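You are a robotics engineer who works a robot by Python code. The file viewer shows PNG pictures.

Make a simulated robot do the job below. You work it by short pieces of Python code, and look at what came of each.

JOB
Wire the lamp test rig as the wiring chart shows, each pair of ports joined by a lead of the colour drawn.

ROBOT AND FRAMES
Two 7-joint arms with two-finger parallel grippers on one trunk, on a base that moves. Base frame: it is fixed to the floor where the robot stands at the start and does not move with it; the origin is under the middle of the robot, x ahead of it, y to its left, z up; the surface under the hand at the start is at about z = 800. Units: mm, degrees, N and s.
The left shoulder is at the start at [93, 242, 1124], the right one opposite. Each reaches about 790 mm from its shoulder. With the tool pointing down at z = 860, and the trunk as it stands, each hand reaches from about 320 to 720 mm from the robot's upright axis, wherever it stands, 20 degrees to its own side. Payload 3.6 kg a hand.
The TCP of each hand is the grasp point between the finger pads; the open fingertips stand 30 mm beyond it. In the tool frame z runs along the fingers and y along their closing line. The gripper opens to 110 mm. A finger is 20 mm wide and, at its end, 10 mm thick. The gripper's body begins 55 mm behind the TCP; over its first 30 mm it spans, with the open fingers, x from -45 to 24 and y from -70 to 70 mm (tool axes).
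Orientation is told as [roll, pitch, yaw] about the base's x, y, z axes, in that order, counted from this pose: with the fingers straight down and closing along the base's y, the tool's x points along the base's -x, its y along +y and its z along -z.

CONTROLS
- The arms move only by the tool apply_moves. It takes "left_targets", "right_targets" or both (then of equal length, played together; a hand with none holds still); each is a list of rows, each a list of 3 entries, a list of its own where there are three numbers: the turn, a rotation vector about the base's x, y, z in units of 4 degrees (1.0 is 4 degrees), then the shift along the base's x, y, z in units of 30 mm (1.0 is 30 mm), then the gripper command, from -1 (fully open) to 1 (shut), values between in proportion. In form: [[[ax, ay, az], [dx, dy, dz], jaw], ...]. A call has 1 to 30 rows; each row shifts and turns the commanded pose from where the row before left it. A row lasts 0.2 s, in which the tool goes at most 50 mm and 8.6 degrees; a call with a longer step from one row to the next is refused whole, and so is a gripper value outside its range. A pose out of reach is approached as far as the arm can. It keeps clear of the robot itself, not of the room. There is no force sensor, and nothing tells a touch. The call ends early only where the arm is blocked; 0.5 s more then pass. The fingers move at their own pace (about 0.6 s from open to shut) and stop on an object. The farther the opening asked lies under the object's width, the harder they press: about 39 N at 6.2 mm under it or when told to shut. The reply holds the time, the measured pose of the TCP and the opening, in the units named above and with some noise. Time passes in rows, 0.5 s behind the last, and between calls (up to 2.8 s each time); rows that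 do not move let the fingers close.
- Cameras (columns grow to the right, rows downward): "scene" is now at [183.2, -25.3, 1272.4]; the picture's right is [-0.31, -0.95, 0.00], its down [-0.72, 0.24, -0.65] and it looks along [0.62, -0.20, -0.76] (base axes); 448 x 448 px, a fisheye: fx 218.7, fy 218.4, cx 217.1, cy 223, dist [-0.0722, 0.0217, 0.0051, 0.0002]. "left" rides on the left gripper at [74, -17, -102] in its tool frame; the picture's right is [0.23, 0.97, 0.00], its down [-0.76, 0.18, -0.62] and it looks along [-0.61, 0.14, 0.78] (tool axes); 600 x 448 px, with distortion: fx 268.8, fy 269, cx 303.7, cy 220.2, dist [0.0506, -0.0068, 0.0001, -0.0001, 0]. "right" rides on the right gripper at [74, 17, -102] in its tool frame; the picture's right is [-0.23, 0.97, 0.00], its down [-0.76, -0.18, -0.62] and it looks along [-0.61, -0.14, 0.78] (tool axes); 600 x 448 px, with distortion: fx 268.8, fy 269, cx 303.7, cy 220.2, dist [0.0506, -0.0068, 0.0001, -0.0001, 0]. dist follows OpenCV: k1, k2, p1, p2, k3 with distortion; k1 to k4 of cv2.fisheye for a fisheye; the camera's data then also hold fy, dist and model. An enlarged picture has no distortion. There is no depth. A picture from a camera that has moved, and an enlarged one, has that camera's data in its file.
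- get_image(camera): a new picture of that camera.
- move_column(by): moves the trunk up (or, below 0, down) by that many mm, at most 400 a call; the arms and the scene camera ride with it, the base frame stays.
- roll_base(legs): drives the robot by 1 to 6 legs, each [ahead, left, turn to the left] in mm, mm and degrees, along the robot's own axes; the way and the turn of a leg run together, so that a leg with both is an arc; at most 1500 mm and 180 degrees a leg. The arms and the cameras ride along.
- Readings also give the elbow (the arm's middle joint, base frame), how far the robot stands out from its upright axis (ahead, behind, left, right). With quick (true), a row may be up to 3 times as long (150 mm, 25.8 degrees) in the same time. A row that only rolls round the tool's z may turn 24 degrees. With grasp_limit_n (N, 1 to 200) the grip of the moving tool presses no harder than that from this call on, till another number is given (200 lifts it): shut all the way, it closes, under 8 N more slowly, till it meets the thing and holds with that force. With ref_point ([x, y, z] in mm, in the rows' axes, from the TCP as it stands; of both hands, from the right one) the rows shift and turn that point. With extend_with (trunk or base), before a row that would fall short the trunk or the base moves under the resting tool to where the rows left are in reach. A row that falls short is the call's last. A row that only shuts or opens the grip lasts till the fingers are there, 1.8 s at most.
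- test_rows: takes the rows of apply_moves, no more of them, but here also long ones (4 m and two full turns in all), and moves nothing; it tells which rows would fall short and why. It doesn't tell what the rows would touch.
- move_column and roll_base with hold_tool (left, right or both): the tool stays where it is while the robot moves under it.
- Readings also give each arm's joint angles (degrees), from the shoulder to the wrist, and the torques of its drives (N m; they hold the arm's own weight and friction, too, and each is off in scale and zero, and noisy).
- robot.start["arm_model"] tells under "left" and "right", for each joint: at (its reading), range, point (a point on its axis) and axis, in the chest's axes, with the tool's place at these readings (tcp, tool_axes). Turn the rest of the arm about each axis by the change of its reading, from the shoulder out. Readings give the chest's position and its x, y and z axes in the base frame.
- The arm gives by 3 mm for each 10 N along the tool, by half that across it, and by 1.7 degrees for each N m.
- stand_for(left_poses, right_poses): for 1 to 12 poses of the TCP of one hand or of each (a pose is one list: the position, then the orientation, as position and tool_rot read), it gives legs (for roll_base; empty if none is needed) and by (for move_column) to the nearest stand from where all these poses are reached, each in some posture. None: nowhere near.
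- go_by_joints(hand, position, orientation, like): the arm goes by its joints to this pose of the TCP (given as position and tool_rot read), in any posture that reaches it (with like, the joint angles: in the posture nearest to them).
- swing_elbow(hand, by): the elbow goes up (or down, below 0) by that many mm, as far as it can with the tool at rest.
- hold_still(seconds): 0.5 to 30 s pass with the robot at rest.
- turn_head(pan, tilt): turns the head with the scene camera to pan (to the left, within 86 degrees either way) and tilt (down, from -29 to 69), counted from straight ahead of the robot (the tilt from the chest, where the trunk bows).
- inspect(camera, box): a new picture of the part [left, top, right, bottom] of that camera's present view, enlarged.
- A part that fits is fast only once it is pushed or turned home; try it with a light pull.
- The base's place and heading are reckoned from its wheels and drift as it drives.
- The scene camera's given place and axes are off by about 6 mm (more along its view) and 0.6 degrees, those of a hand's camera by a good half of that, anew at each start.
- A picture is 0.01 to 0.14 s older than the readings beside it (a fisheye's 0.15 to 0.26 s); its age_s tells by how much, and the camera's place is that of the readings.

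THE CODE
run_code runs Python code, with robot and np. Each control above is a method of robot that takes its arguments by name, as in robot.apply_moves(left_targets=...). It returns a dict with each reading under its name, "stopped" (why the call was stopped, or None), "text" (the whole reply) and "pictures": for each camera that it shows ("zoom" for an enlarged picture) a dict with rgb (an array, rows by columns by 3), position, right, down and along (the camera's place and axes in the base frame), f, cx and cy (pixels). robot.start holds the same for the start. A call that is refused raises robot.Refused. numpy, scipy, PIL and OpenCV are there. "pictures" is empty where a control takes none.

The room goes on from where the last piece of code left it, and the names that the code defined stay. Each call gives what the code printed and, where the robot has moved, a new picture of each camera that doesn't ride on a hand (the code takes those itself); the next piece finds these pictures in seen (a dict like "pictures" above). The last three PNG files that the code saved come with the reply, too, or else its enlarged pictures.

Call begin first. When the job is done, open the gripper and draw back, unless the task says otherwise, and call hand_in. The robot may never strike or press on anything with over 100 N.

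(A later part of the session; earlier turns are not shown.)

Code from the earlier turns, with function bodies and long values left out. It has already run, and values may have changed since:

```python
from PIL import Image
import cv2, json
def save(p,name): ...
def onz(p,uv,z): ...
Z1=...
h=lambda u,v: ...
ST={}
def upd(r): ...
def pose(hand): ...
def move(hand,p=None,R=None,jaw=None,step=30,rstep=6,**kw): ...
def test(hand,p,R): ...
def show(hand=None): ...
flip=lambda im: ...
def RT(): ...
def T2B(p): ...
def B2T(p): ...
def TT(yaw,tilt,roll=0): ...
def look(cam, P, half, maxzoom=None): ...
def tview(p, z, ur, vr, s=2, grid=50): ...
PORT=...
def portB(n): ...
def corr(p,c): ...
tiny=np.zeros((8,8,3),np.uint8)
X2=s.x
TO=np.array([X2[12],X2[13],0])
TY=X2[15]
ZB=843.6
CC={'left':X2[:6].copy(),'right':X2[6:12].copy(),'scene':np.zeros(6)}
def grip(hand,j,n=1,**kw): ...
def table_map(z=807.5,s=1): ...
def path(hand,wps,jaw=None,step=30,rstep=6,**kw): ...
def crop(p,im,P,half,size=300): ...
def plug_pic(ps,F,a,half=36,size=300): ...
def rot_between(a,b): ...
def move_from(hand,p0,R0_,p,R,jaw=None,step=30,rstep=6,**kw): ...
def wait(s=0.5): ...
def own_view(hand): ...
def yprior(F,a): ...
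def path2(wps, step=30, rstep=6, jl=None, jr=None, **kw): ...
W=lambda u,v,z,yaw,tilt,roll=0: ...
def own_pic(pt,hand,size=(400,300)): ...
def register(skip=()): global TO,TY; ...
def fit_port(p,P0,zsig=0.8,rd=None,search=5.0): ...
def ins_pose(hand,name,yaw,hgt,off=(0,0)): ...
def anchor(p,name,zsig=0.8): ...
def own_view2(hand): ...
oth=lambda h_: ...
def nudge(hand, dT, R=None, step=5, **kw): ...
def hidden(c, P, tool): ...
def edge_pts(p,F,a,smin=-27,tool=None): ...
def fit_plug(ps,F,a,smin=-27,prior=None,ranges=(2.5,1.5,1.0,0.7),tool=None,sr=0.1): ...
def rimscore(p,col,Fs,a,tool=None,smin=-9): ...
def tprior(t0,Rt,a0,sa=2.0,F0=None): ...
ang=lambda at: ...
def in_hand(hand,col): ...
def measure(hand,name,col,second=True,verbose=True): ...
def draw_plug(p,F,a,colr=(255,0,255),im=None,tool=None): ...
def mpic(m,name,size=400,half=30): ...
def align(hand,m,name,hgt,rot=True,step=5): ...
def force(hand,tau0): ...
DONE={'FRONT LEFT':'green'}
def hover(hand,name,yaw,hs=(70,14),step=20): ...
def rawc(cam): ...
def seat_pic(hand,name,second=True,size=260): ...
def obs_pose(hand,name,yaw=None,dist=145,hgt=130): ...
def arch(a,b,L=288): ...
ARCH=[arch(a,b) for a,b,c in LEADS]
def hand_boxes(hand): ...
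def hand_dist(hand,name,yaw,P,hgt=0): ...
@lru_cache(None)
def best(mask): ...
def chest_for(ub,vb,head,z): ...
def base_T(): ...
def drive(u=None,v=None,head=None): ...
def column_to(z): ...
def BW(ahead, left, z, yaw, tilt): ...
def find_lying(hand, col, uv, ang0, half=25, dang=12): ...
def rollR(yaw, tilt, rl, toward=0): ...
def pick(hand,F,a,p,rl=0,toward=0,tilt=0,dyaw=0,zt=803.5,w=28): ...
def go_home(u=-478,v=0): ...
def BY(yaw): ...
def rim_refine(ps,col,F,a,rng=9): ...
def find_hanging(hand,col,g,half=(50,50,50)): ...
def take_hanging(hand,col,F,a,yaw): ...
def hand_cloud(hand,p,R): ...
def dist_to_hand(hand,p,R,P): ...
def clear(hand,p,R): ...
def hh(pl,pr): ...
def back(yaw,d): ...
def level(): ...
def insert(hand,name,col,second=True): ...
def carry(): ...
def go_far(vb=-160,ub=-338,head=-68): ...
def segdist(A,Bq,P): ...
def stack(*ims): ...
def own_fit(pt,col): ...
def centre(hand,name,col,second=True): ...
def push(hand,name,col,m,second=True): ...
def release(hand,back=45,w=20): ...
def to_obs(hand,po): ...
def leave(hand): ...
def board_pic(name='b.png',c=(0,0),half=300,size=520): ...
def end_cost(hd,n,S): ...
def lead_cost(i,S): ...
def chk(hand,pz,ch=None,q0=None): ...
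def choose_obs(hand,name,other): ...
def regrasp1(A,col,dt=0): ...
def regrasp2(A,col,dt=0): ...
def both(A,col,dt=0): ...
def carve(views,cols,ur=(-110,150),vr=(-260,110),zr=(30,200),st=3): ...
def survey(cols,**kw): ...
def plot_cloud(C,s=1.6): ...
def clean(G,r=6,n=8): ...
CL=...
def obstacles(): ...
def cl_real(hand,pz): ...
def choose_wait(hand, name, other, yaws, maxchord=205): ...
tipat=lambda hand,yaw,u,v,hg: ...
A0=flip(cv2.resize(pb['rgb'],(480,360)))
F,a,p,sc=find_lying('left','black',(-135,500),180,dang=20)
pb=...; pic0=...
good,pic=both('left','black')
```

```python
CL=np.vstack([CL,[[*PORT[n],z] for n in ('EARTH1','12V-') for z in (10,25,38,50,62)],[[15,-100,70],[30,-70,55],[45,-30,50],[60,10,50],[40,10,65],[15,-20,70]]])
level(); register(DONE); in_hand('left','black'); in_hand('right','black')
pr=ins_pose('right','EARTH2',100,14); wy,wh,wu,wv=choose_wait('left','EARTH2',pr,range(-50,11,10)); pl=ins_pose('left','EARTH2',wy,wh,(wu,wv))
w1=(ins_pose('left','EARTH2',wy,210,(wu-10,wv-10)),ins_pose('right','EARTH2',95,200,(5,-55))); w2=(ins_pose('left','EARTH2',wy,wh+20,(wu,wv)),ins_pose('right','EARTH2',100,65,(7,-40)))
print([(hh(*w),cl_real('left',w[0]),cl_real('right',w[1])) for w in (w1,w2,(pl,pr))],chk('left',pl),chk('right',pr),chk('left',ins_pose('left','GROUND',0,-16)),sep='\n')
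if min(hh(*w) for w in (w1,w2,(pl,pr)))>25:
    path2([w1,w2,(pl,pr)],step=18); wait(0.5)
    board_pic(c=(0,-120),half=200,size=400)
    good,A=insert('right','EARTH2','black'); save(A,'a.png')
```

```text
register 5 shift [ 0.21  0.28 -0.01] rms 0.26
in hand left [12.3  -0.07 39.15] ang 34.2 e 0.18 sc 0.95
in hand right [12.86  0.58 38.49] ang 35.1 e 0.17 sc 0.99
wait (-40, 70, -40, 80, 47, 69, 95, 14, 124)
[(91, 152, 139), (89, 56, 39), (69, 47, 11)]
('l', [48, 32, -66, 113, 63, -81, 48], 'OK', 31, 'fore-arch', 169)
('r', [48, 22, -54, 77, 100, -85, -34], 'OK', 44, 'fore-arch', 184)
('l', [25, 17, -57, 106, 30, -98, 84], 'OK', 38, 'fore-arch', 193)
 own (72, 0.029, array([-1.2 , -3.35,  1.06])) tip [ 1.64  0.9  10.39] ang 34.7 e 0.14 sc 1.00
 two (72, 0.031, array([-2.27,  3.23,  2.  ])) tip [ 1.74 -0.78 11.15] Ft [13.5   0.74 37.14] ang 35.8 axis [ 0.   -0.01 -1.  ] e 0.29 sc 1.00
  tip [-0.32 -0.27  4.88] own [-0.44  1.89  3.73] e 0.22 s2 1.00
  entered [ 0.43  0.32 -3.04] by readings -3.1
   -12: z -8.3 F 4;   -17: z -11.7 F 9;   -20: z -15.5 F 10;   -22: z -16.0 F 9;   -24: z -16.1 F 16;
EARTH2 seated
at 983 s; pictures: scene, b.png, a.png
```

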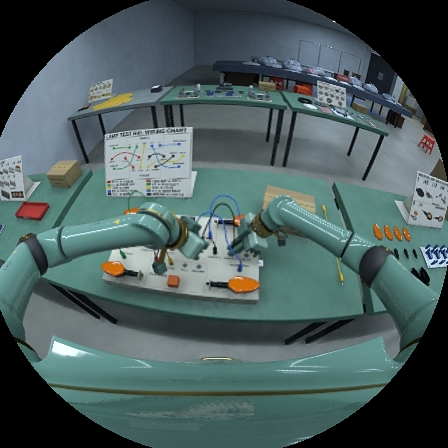

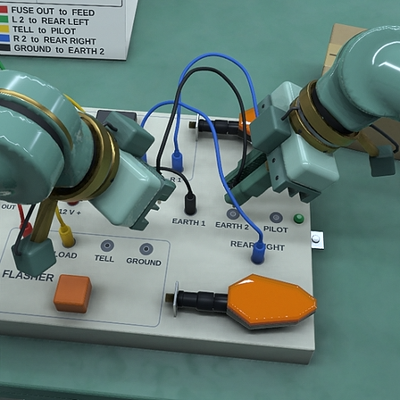

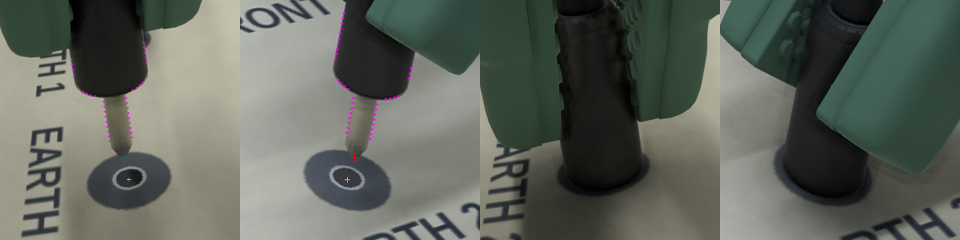

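```python
release('right'); DONE['EARTH2']='black'
CL=np.vstack([CL,ARCH[9]])
pl=ins_pose('left','GROUND',-5,14); po=choose_obs('right','GROUND',pl); to_obs('right',po)
path('left',[ins_pose('left','GROUND',-10,60,(-25,3)),pl],step=12); wait(0.5)
good,A=insert('left','GROUND','black'); save(A,'a.png')
if good:
    release('left'); DONE['GROUND']='black'; leave('left'); carry(); wait(0.5)
board_pic(c=(10,-70),half=240,size=520)
```

```text
obs (105, 190, 130, 38, 114, 79, 12)
 own (72, 0.023, array([-0.12,  0.28,  0.84])) tip [ 0.54 -0.74 13.12] ang 35.1 e 0.10 sc 0.99
 two (72, 0.019, array([-0.44, -1.37, -0.06])) tip [ 1.51 -0.69 12.46] Ft [11.88  0.13 40.5 ] ang 35.8 axis [-0.03  0.01 -1.  ] e 0.20 sc 0.81
  tip [-0.31  0.26  5.46] own [-1.12  0.22  6.07] e 0.13 s2 0.96
  entered [ 0.13  0.17 -3.95] by readings -3.8
   -12: z -9.5 F 6;   -17: z -11.8 F 12;   -20: z -16.5 F 10;   -22: z -16.6 F 17;   -24: z -16.3 F 23;
GROUND seated
at 1004 s; pictures: scene, a.png, b.png
```

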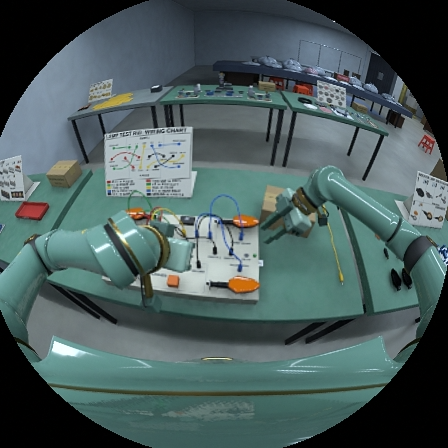

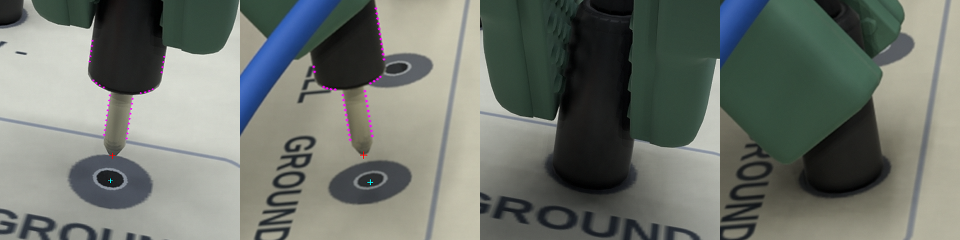

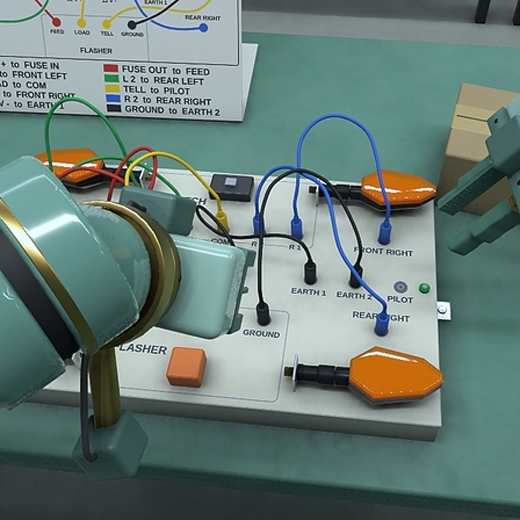

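```python
r=wait(0.5); print(r['text']); print(B2T(pose('left')[0]),B2T(pose('right')[0]))
zc=ST['chest position'][2]; print(test('left',*BW(460,220,zc-110,-55,35))['text'])
def play(L=None,R=None,**kw):
    n=len(L if L is not None else R); r=None
    for i in range(0,n,30):
        a={}
        if L is not None: a['left_targets']=L[i:i+30]
        if R is not None: a['right_targets']=R[i:i+30]
        r=upd(robot.apply_moves(**a,**kw))
        sh=[l for l in r['text'].split('\n') if 'short' in l]
        if sh: print('SHORT:',sh)
        if r['stopped']: print('STOPPED:',r['stopped'])
        if sh or r['stopped']: raise RuntimeError('move ended early')
    return r
save(tiny,'a.png')
```

```text
time: 1004.7
left_position: [472.0, -96.5, 1079.2]
left_tool_rot: [-0.1, -35.4, -27.1]
left_width: 35.7
left_joint angles: [59.2, 31.3, -70.9, 143.8, 85.9, -138.0, 128.3]
left_joint torques: [15.18, -0.16, 5.23, 3.16, -0.39, -0.15, -0.07]
left_elbow: [469.6, 207.9, 1130.9]
right_position: [532.3, -341.9, 998.6]
right_tool_rot: [-0.1, -35.3, 81.2]
right_width: 35.6
right_joint angles: [60.6, 44.0, -66.3, 95.5, 116.9, -80.8, -29.9]
right_joint torques: [14.21, 2.12, 7.47, 2.19, 0.51, 0.4, 0.07]
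right_elbow: [256.7, -586.8, 1157.7]
trunk travel left (down, up): [-400.0, 363.0]
robot x, y, heading: [108.8, -101.9, -13.0]
stands out: [532.0, 313.0, 451.0, 515.0]
chest position: [135.6, -106.5, 1286.1]
chest axes: [[0.972, -0.2231, -0.0736], [0.2237, 0.9747, 0.0], [0.0717, -0.0165, 0.9973]]
head pan, tilt: [0.0, 50.0]
[-146.43  -44.11 1079.2 ] [ -11.02 -257.47  998.6 ]
every row is in reach
at 1005 s; pictures: scene, a.png
```

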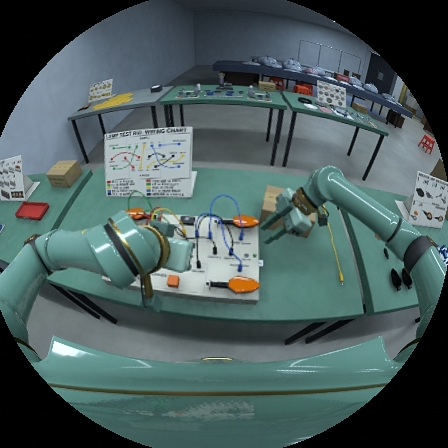

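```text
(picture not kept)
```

```python
carry(); drive(-470,-230,0)
path('right',[(T2B([-60,-520,1100]),TT(15,15)),(T2B([-62,-563,925]),TT(0,0))],step=25); wait(0.5); show('right')
F,a,p,sc=find_lying('right','yellow',(-50,-563),180); pic0=plug_pic([p],F,a,45,240)
good=sc>0.7 and pick('right',F,a,p); print(good)
if good:
    path('right',[(T2B([20,-575,980]),TT(5,10)),(T2B([120,-580,1100]),TT(10,20)),(T2B([170,-575,1180]),TT(20,25)),(T2B([140,-550,1295]),TT(35,30))],step=20); show('right')
    column_to(1390); move('right',*BW(440,-170,1402,75,30),step=22)
    drive(-510,-190,12); upd(robot.turn_head(pan=0,tilt=50))
    good,pic=both('right','yellow'); save(stack(pic0,pic),'a.png')
else: save(pic0,'a.png')
```

```text
base [-471.  -227.5    0.2]
right [387.2, -614.2, 923.5] [0.0, 0.0, -18.1] w 35.6 q [62.9, 62.7, -82.5, 105.5, 96.4, -88.5, 70.3] el [127.6, -709.3, 1201.2]
lying yellow sc 1.00 e 0.20 centre [ -51.89 -563.7   807.25] ang -179.8
picked [ -52.18 -563.16  834.5 ] aim [ -50.89 -563.7   833.5 ] w 10.9
True
right [581.0, -665.9, 1294.1] [-0.3, -30.1, 16.5] w 10.9 q [98.0, 44.5, -61.5, 68.2, 122.3, -110.2, 24.2] el [234.8, -675.8, 1321.3]
base [-507.6 -194.6   12. ]
hang left sc 1.00 rim 0.89 [ -58.18 -163.57 1078.09] [ 0.01 -0.05 -1.  ] e 0.28
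hang left sc 1.00 rim 0.93 [ -59.2  -163.42 1078.85] [ 0.01 -0.05 -1.  ] e 0.49
w 11.3 q [ 55.  18. -64.  94.  89. -79.   7.]
in hand left [13.07 -0.13 39.04] ang 34.4 e 0.23 sc 1.00
hang right sc 0.99 rim 0.98 [ -75.41 -111.75 1115.85] [-0.13  0.3  -0.95] e 0.34
hang right sc 0.99 rim 0.82 [ -75.96 -111.48 1115.3 ] [-0.13  0.3  -0.95] e 0.40
w 11.3 q [ 42.  30. -46. 102. 105. -78.  -9.]
in hand right [14.16  0.66 37.81] ang 34.2 e 0.16 sc 0.99
both hold
at 1050 s; pictures: scene, a.png
```

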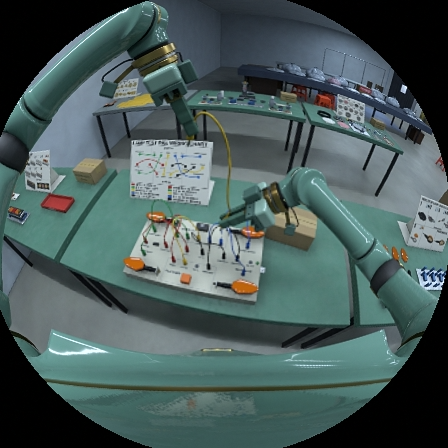

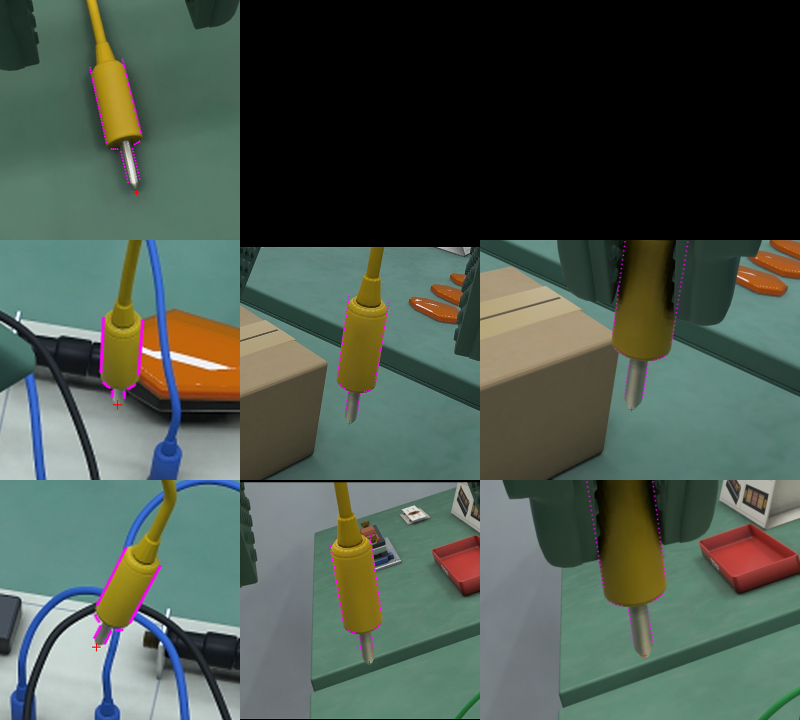

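```python
register(DONE); level(); register(DONE); in_hand('left','yellow'); in_hand('right','yellow')
CL=CL[:-len(ARCH[9])]; A9=ARCH[9].copy(); A9[:,0]+=np.clip(A9[:,2]-45,0,None)*0.6; A9[:,2]=np.where(A9[:,2]>45,45+(A9[:,2]-45)*0.8,A9[:,2]); CL=np.vstack([CL,A9])
pl=ins_pose('left','TELL',3,14); wy,wh,wu,wv=choose_wait('right','TELL',pl,range(50,111,10),210); pr=ins_pose('right','TELL',wy,wh,(wu,wv))
w1=(ins_pose('left','TELL',-10,190,(-45,0)),ins_pose('right','TELL',wy,200,(wu-20,wv-15))); w2=(ins_pose('left','TELL',3,65,(-35,-2)),ins_pose('right','TELL',wy,wh+25,(wu,wv-10)))
print([(hh(*w),cl_real('left',w[0]),cl_real('right',w[1])) for w in (w1,w2,(pl,pr))],chk('left',w1[0]),chk('left',pl),chk('right',pr),chk('right',ins_pose('right','PILOT',80,-16)),sep='\n')
if min(hh(*w) for w in (w1,w2,(pl,pr)))>25:
    path2([w1,w2,(pl,pr)],step=18); wait(0.5)
    board_pic(c=(0,-120),half=200,size=400)
    good,A=insert('left','TELL','yellow'); save(A,'a.png')
```

```text
register 3 shift [-0.11  1.    0.13] rms 0.14
register 3 shift [-0.36  0.12 -0.04] rms 0.22
in hand left [12.61  0.   40.18] ang 34.2 e 0.30 sc 0.98
in hand right [14.43  0.71 37.13] ang 34.4 e 0.40 sc 0.93
wait (50, 70, -40, -180, 43, 85, 44, 13, 203)
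[(118, 110, 169), (97, 43, 72), (84, 9, 48)]
('l', [78, 38, -81, 131, 79, -102, 100], 'OK', 13, 'fore-arch', 305)
('l', [35, 22, -59, 105, 40, -96, 82], 'OK', 38, 'fore-arch', 184)
('r', [40, 43, -64, 127, 56, -85, 60], 'OK', 16, 'fore-arch', 268)
('r', [38, 34, -52, 87, 84, -68, -16], 'OK', 56, 'fore-arch', 195)
 own (72, 0.043, array([1.07, 0.22, 1.23])) tip [-0.63 -0.31 12.6 ] ang 34.7 e 0.15 sc 0.95
 two (72, 0.034, array([-0.45,  0.84,  0.22])) tip [ 1.19  0.04 11.56] Ft [11.97  0.19 41.83] ang 34.7 axis [-0.  0. -1.] e 0.16 sc 0.96
  tip [-0.   -0.43  5.91] own [-1.78 -0.78  6.96] e 0.13 s2 0.94
  entered [ 0.08  0.07 -4.52] by readings -3.8
   -12: z -10.2 F 8;   -17: z -14.3 F 11;   -20: z -16.0 F 14;   -22: z -16.7 F 21;   -24: z -16.7 F 26;
TELL seated
at 1065 s; pictures: scene, b.png, a.png
```

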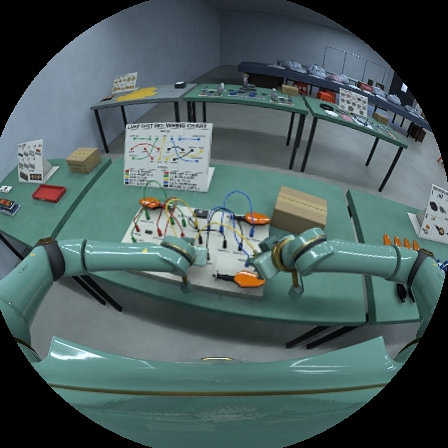

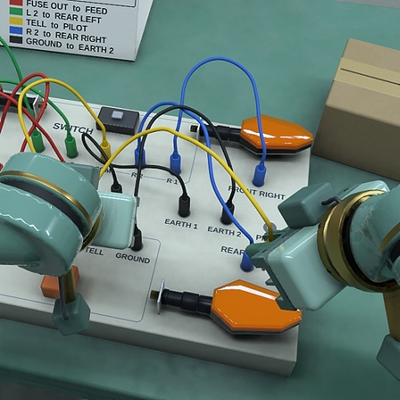

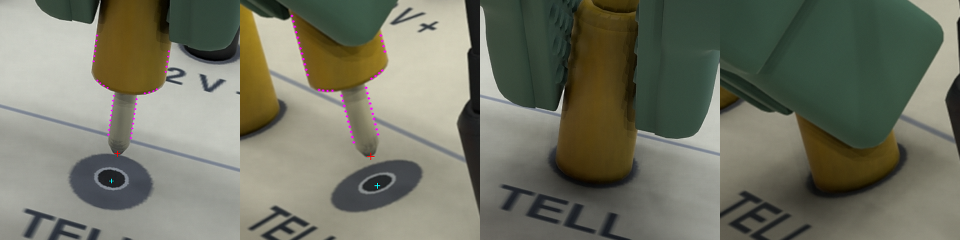

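```python
release('left'); DONE['TELL']='yellow'
CL=np.vstack([CL,ARCH[5]])
pr=ins_pose('right','PILOT',72,14); po=choose_obs('left','PILOT',pr)
t,R=pose('left'); path('left',[(t+RT()@[-25,0,40],R),(np.r_[(t+RT()@[-25,0,0])[:2],ZB+200],TT(-15,35)),(np.r_[po[0][:2],max(po[0][2],ZB+200)],po[1]),po],step=22); grip('left',-1,1)
wps=[ins_pose('right','PILOT',62,90,(-55,-8)),ins_pose('right','PILOT',72,70,(-5,-10)),pr]; print([(hh(po,w),cl_real('right',w)) for w in wps])
path('right',wps,step=12); wait(0.5); board_pic(c=(0,-120),half=200,size=400)
good,A=insert('right','PILOT','yellow'); save(A,'a.png')
```

```text
obs (-65, 150, 215, 61, 112, 84, 11)
[(98, 45), (110, 17), (117, -9)]
 own (72, 0.025, array([ 0.25, -1.04,  1.04])) tip [ 2.08 -1.47 12.43] ang 34.3 e 0.15 sc 0.99
 two (72, 0.026, array([0.81, 2.31, 2.26])) tip [ 0.25 -5.44 15.29] Ft [16.28  1.12 32.97] ang 34.3 axis [-0.01  0.   -1.  ] e 0.18 sc 0.36
unsure
PILOT NOT DONE
at 1076 s; pictures: scene, b.png, a.png
```

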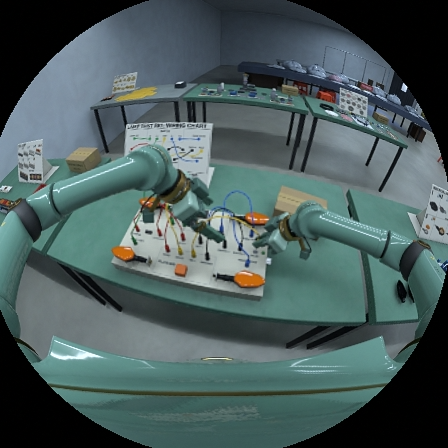

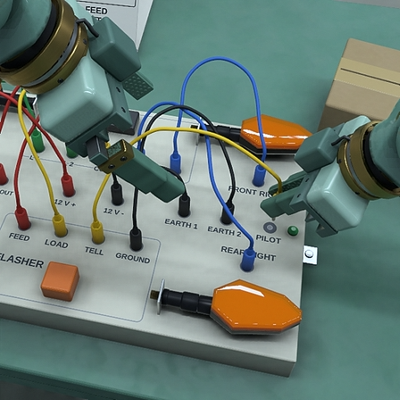

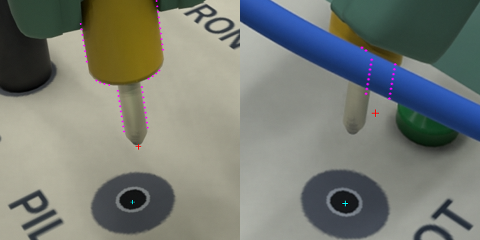

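```python
po=obs_pose('left','PILOT',-12,170,150); print(hh(po,pr),cl_real('left',po),chk('left',po))
path('left',[(np.r_[po[0][:2],ZB+215],po[1]),po],step=20); wait(0.5)
good,A=insert('right','PILOT','yellow'); save(A,'a.png')
```

```text
79 105 ('l', [44, 9, -77, 121, 56, -126, 106], 'OK', 22, 'fore-arch', 277)
 own (72, 0.025, array([ 0.3 , -0.86,  0.12])) tip [ 1.97 -1.58 12.37] ang 34.4 e 0.15 sc 0.99
 two (72, 0.026, array([-0.8 ,  0.8 ,  1.72])) tip [ 1.89 -1.77 12.42] Ft [14.31  0.62 37.7 ] ang 34.8 axis [-0.01 -0.01 -1.  ] e 0.15 sc 0.98
  tip [-1.54 -0.14  6.01] own [-1.34  0.3   5.84] e 0.10 s2 0.94
  tip [-0.4   1.08  4.49] own [-0.24  1.46  4.35] e 0.11 s2 0.98
  tip [-0.08  0.76  4.96] own [0.07 1.12 4.84] e 0.10 s2 0.94
  entered [-0.23  0.56 -3.09] by readings -4.1
   -12: z -11.0 F 2;   -17: z -13.0 F 11;   -20: z -16.3 F 9;   -22: z -16.6 F 11;   -24: z -17.5 F 13;
PILOT seated
at 1090 s; pictures: scene, a.png
```

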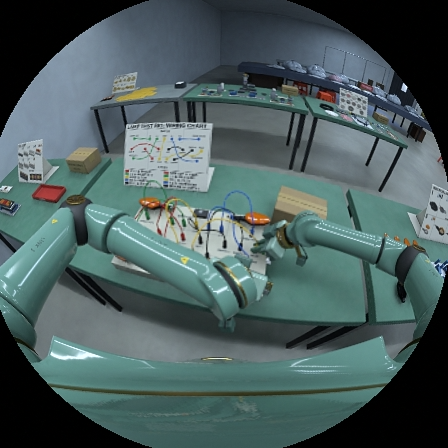

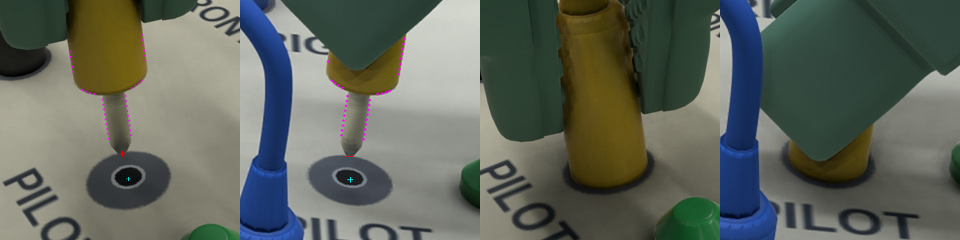

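```python
release('right'); DONE['PILOT']='yellow'; leave('right')
move('left',T2B([-150,-120,1090]),TT(-20,35)); carry()
drive(-560,0,0); upd(robot.turn_head(pan=0,tilt=50)); wait(0.5)
tiles={n:[] for n in PORT}
def shoot(hand,ns):
    for n in ns:
        p=look(hand,portB(n)+[0,0,8],30); t=crop(p,p['rgb'],portB(n)+[0,0,9],24,150); cv2.putText(t,n,(2,12),0,0.42,(255,0,255),1); tiles[n].append(t)
Ln=[n for n in PORT if PORT[n][1]>=0]; Rn=[n for n in PORT if PORT[n][1]<0]
path2([(W(-170,190,1100,-25,35),W(-170,-190,1100,25,35))],jl=-1,jr=-1)
path2([(W(-170,190,1020,-25,35),W(-170,-190,1020,25,35))],step=20); wait(0.5); shoot('left',Ln); shoot('right',Rn)
save(np.vstack([np.hstack([tiles[n][0] for n in g]) for g in (Ln[:5],Ln[5:],Rn[:5],Rn[5:])]),'a.png'); print(len(Ln),len(Rn))
```

```text
base [-558.5   -2.6    0.1]
10 10
at 1107 s; pictures: scene, a.png
```

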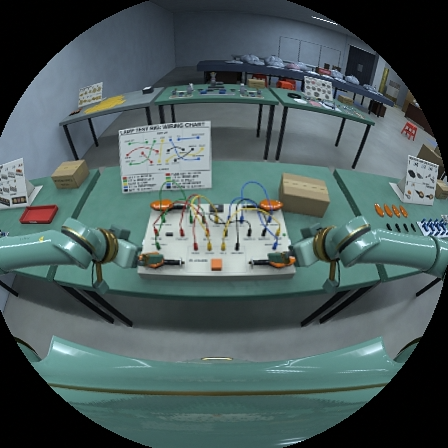

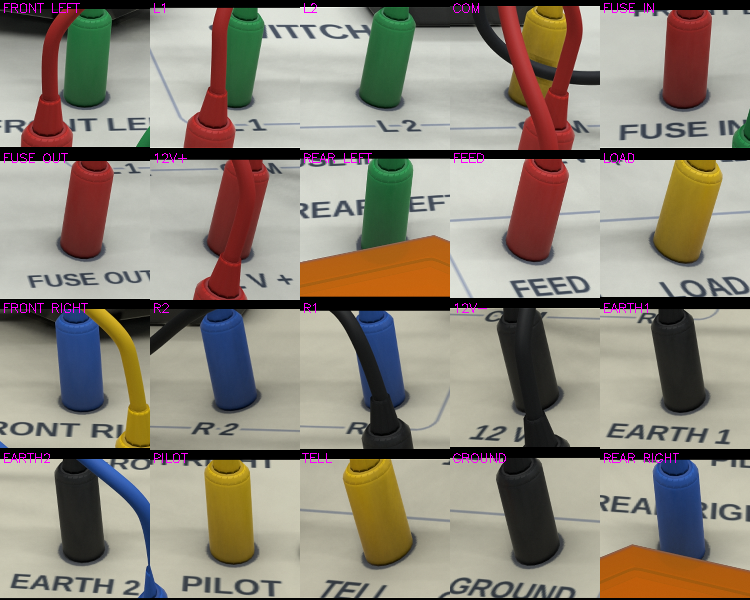

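```python
path2([(W(-120,330,1060,-60,35),W(-120,-330,1060,60,35)),(W(-10,350,1030,-85,35),W(-10,-350,1030,85,35))],step=22); wait(0.5)
tiles={n:[] for n in PORT}; a_=['REAR LEFT','L1','12V+','COM','FRONT LEFT']; b_=['REAR RIGHT','R1','12V-','COM','12V+']
shoot('left',a_); row1=np.hstack([tiles[n][-1] for n in a_]); shoot('right',b_); row2=np.hstack([tiles[n][-1] for n in b_])
path2([(W(-120,340,1130,-60,35),W(-120,-340,1130,60,35)),(BW(420,330,1170,-45,35),BW(420,-330,1170,45,35))],step=25); wait(2)
sw0=crop(dict(Z1[0],cam='scene'),Z1[0]['rgb'],onz(Z1[0],h(727,288),860),40,150); pz=look('scene',T2B([122,0,860]),50); sw1=crop(pz,pz['rgb'],T2B([122,0,860]),40,150)
save(stack(row1,row2,np.hstack([sw0,sw1])),'a.png')
board_pic(c=(30,0),half=270,size=800)
save(cv2.resize(table_map(),None,fx=0.8,fy=0.8,interpolation=cv2.INTER_AREA),'c.png'); show()
```

```text
left [596.5, 255.7, 1168.1] [-0.2, -35.1, -63.4] w 109.2 q [88.5, 86.5, -76.2, 121.9, 120.6, -73.7, 10.2] el [353.5, 567.4, 1286.6]
right [388.0, -372.9, 1169.7] [-0.1, -34.7, 26.7] w 109.8 q [87.6, 85.4, -74.9, 121.1, 120.8, -74.5, 10.1] el [10.3, -478.0, 1283.7]
at 1115 s; pictures: scene, a.png, b.png, c.png
```

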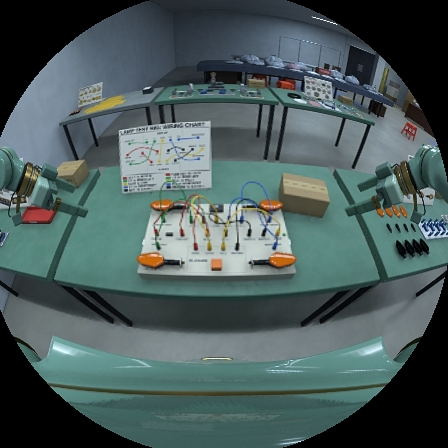

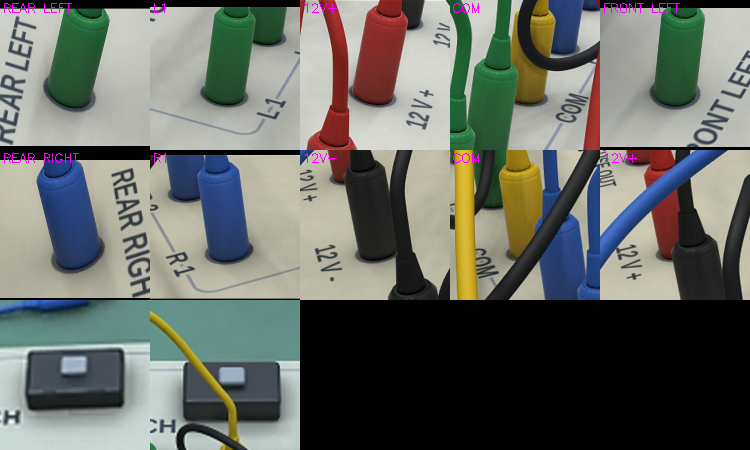

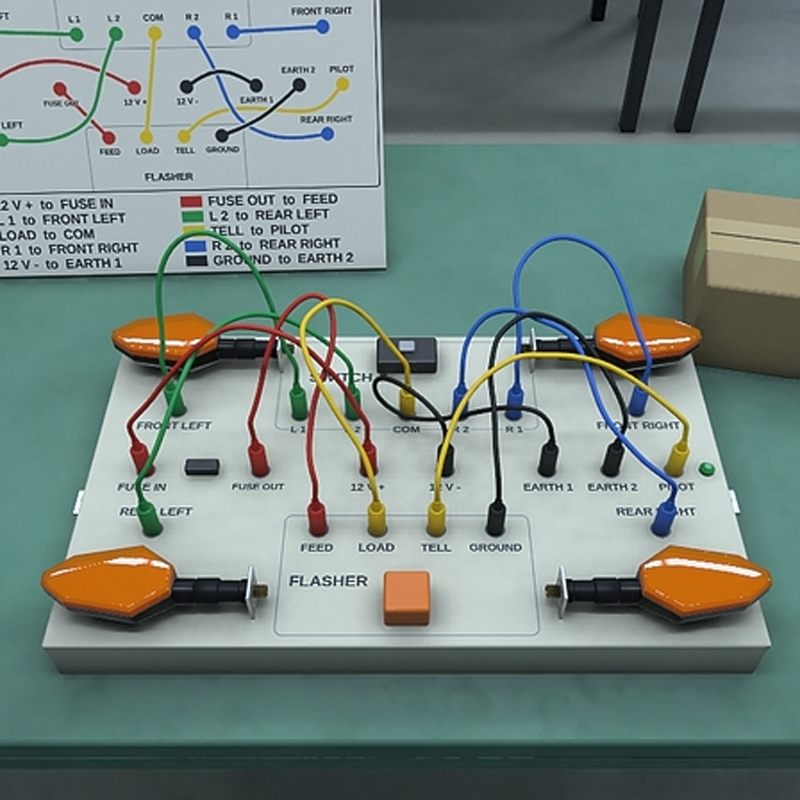

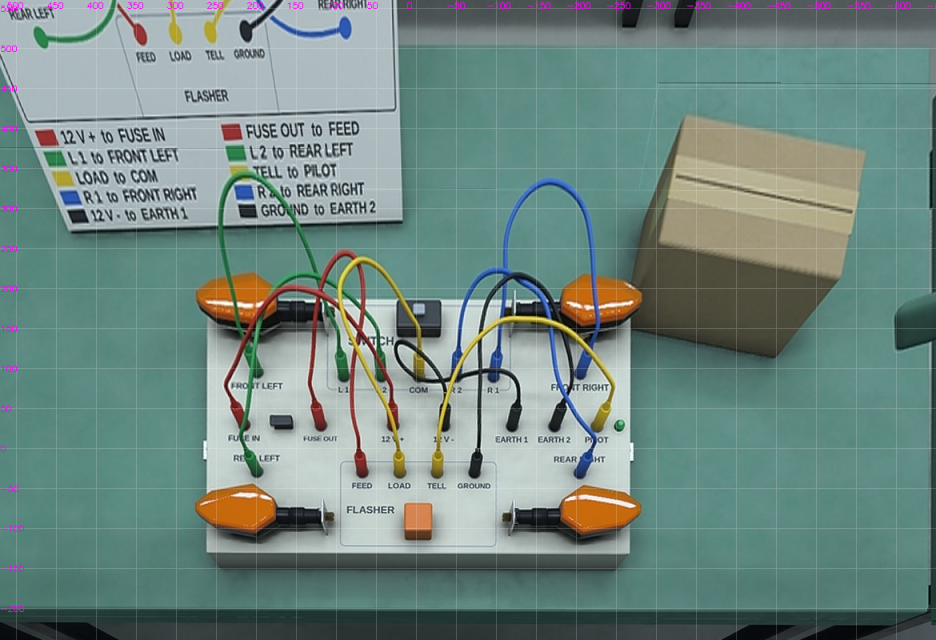

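```python
import os,glob
fs=sorted(glob.glob('*scene*.png'),key=os.path.getmtime); print(len(fs),fs[:3],fs[-3:])
im0=Image.open(fs[-1]); print({k:str(v)[:300] for k,v in im0.info.items()})
pz=look('scene',T2B([270,200,801]),290); now=tview(pz,801,(130,330),(-60,480),1.6,50)
TOs,TYs=TO.copy(),TY; TO=np.array([X2[12],X2[13],0]); TY=X2[15]
start=tview(corr(Z1[0],CC['scene']),801,(130,330),(-60,480),1.6,50); TO,TY=TOs,TYs
save(np.vstack([start,now]),'a.png')
```

```text
0 [] []
Traceback (most recent call last):
  File "code106", line 4, in <module>
    im0=Image.open(fs[-1]); print({k:str(v)[:300] for k,v in im0.info.items()})
                   ~~^^^^
IndexError: list index out of range
at 1115 s; pictures: none, as the robot has not moved
```

```python
pz=look('scene',T2B([270,200,801]),290); now=tview(pz,801,(130,330),(-60,480),1.6,50)
TOs,TYs=TO.copy(),TY; TO=np.array([X2[12],X2[13],0]); TY=X2[15]
start=tview(corr(Z1[0],CC['scene']),801,(130,330),(-60,480),1.6,50); TO,TY=TOs,TYs
save(np.vstack([start,now]),'a.png')
```

```text
at 1115 s; pictures: a.png
```

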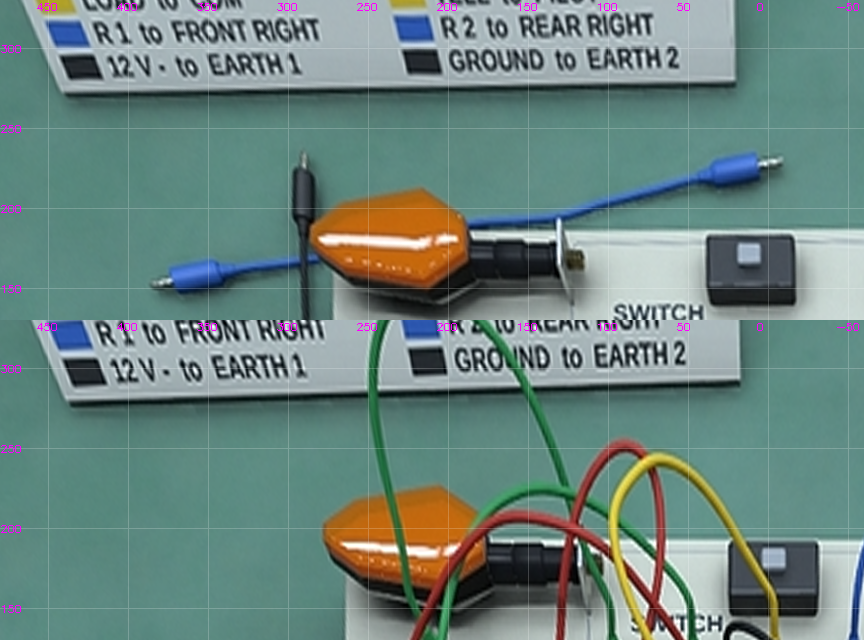

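Request:
hand_in()

```text
Handed in.
```

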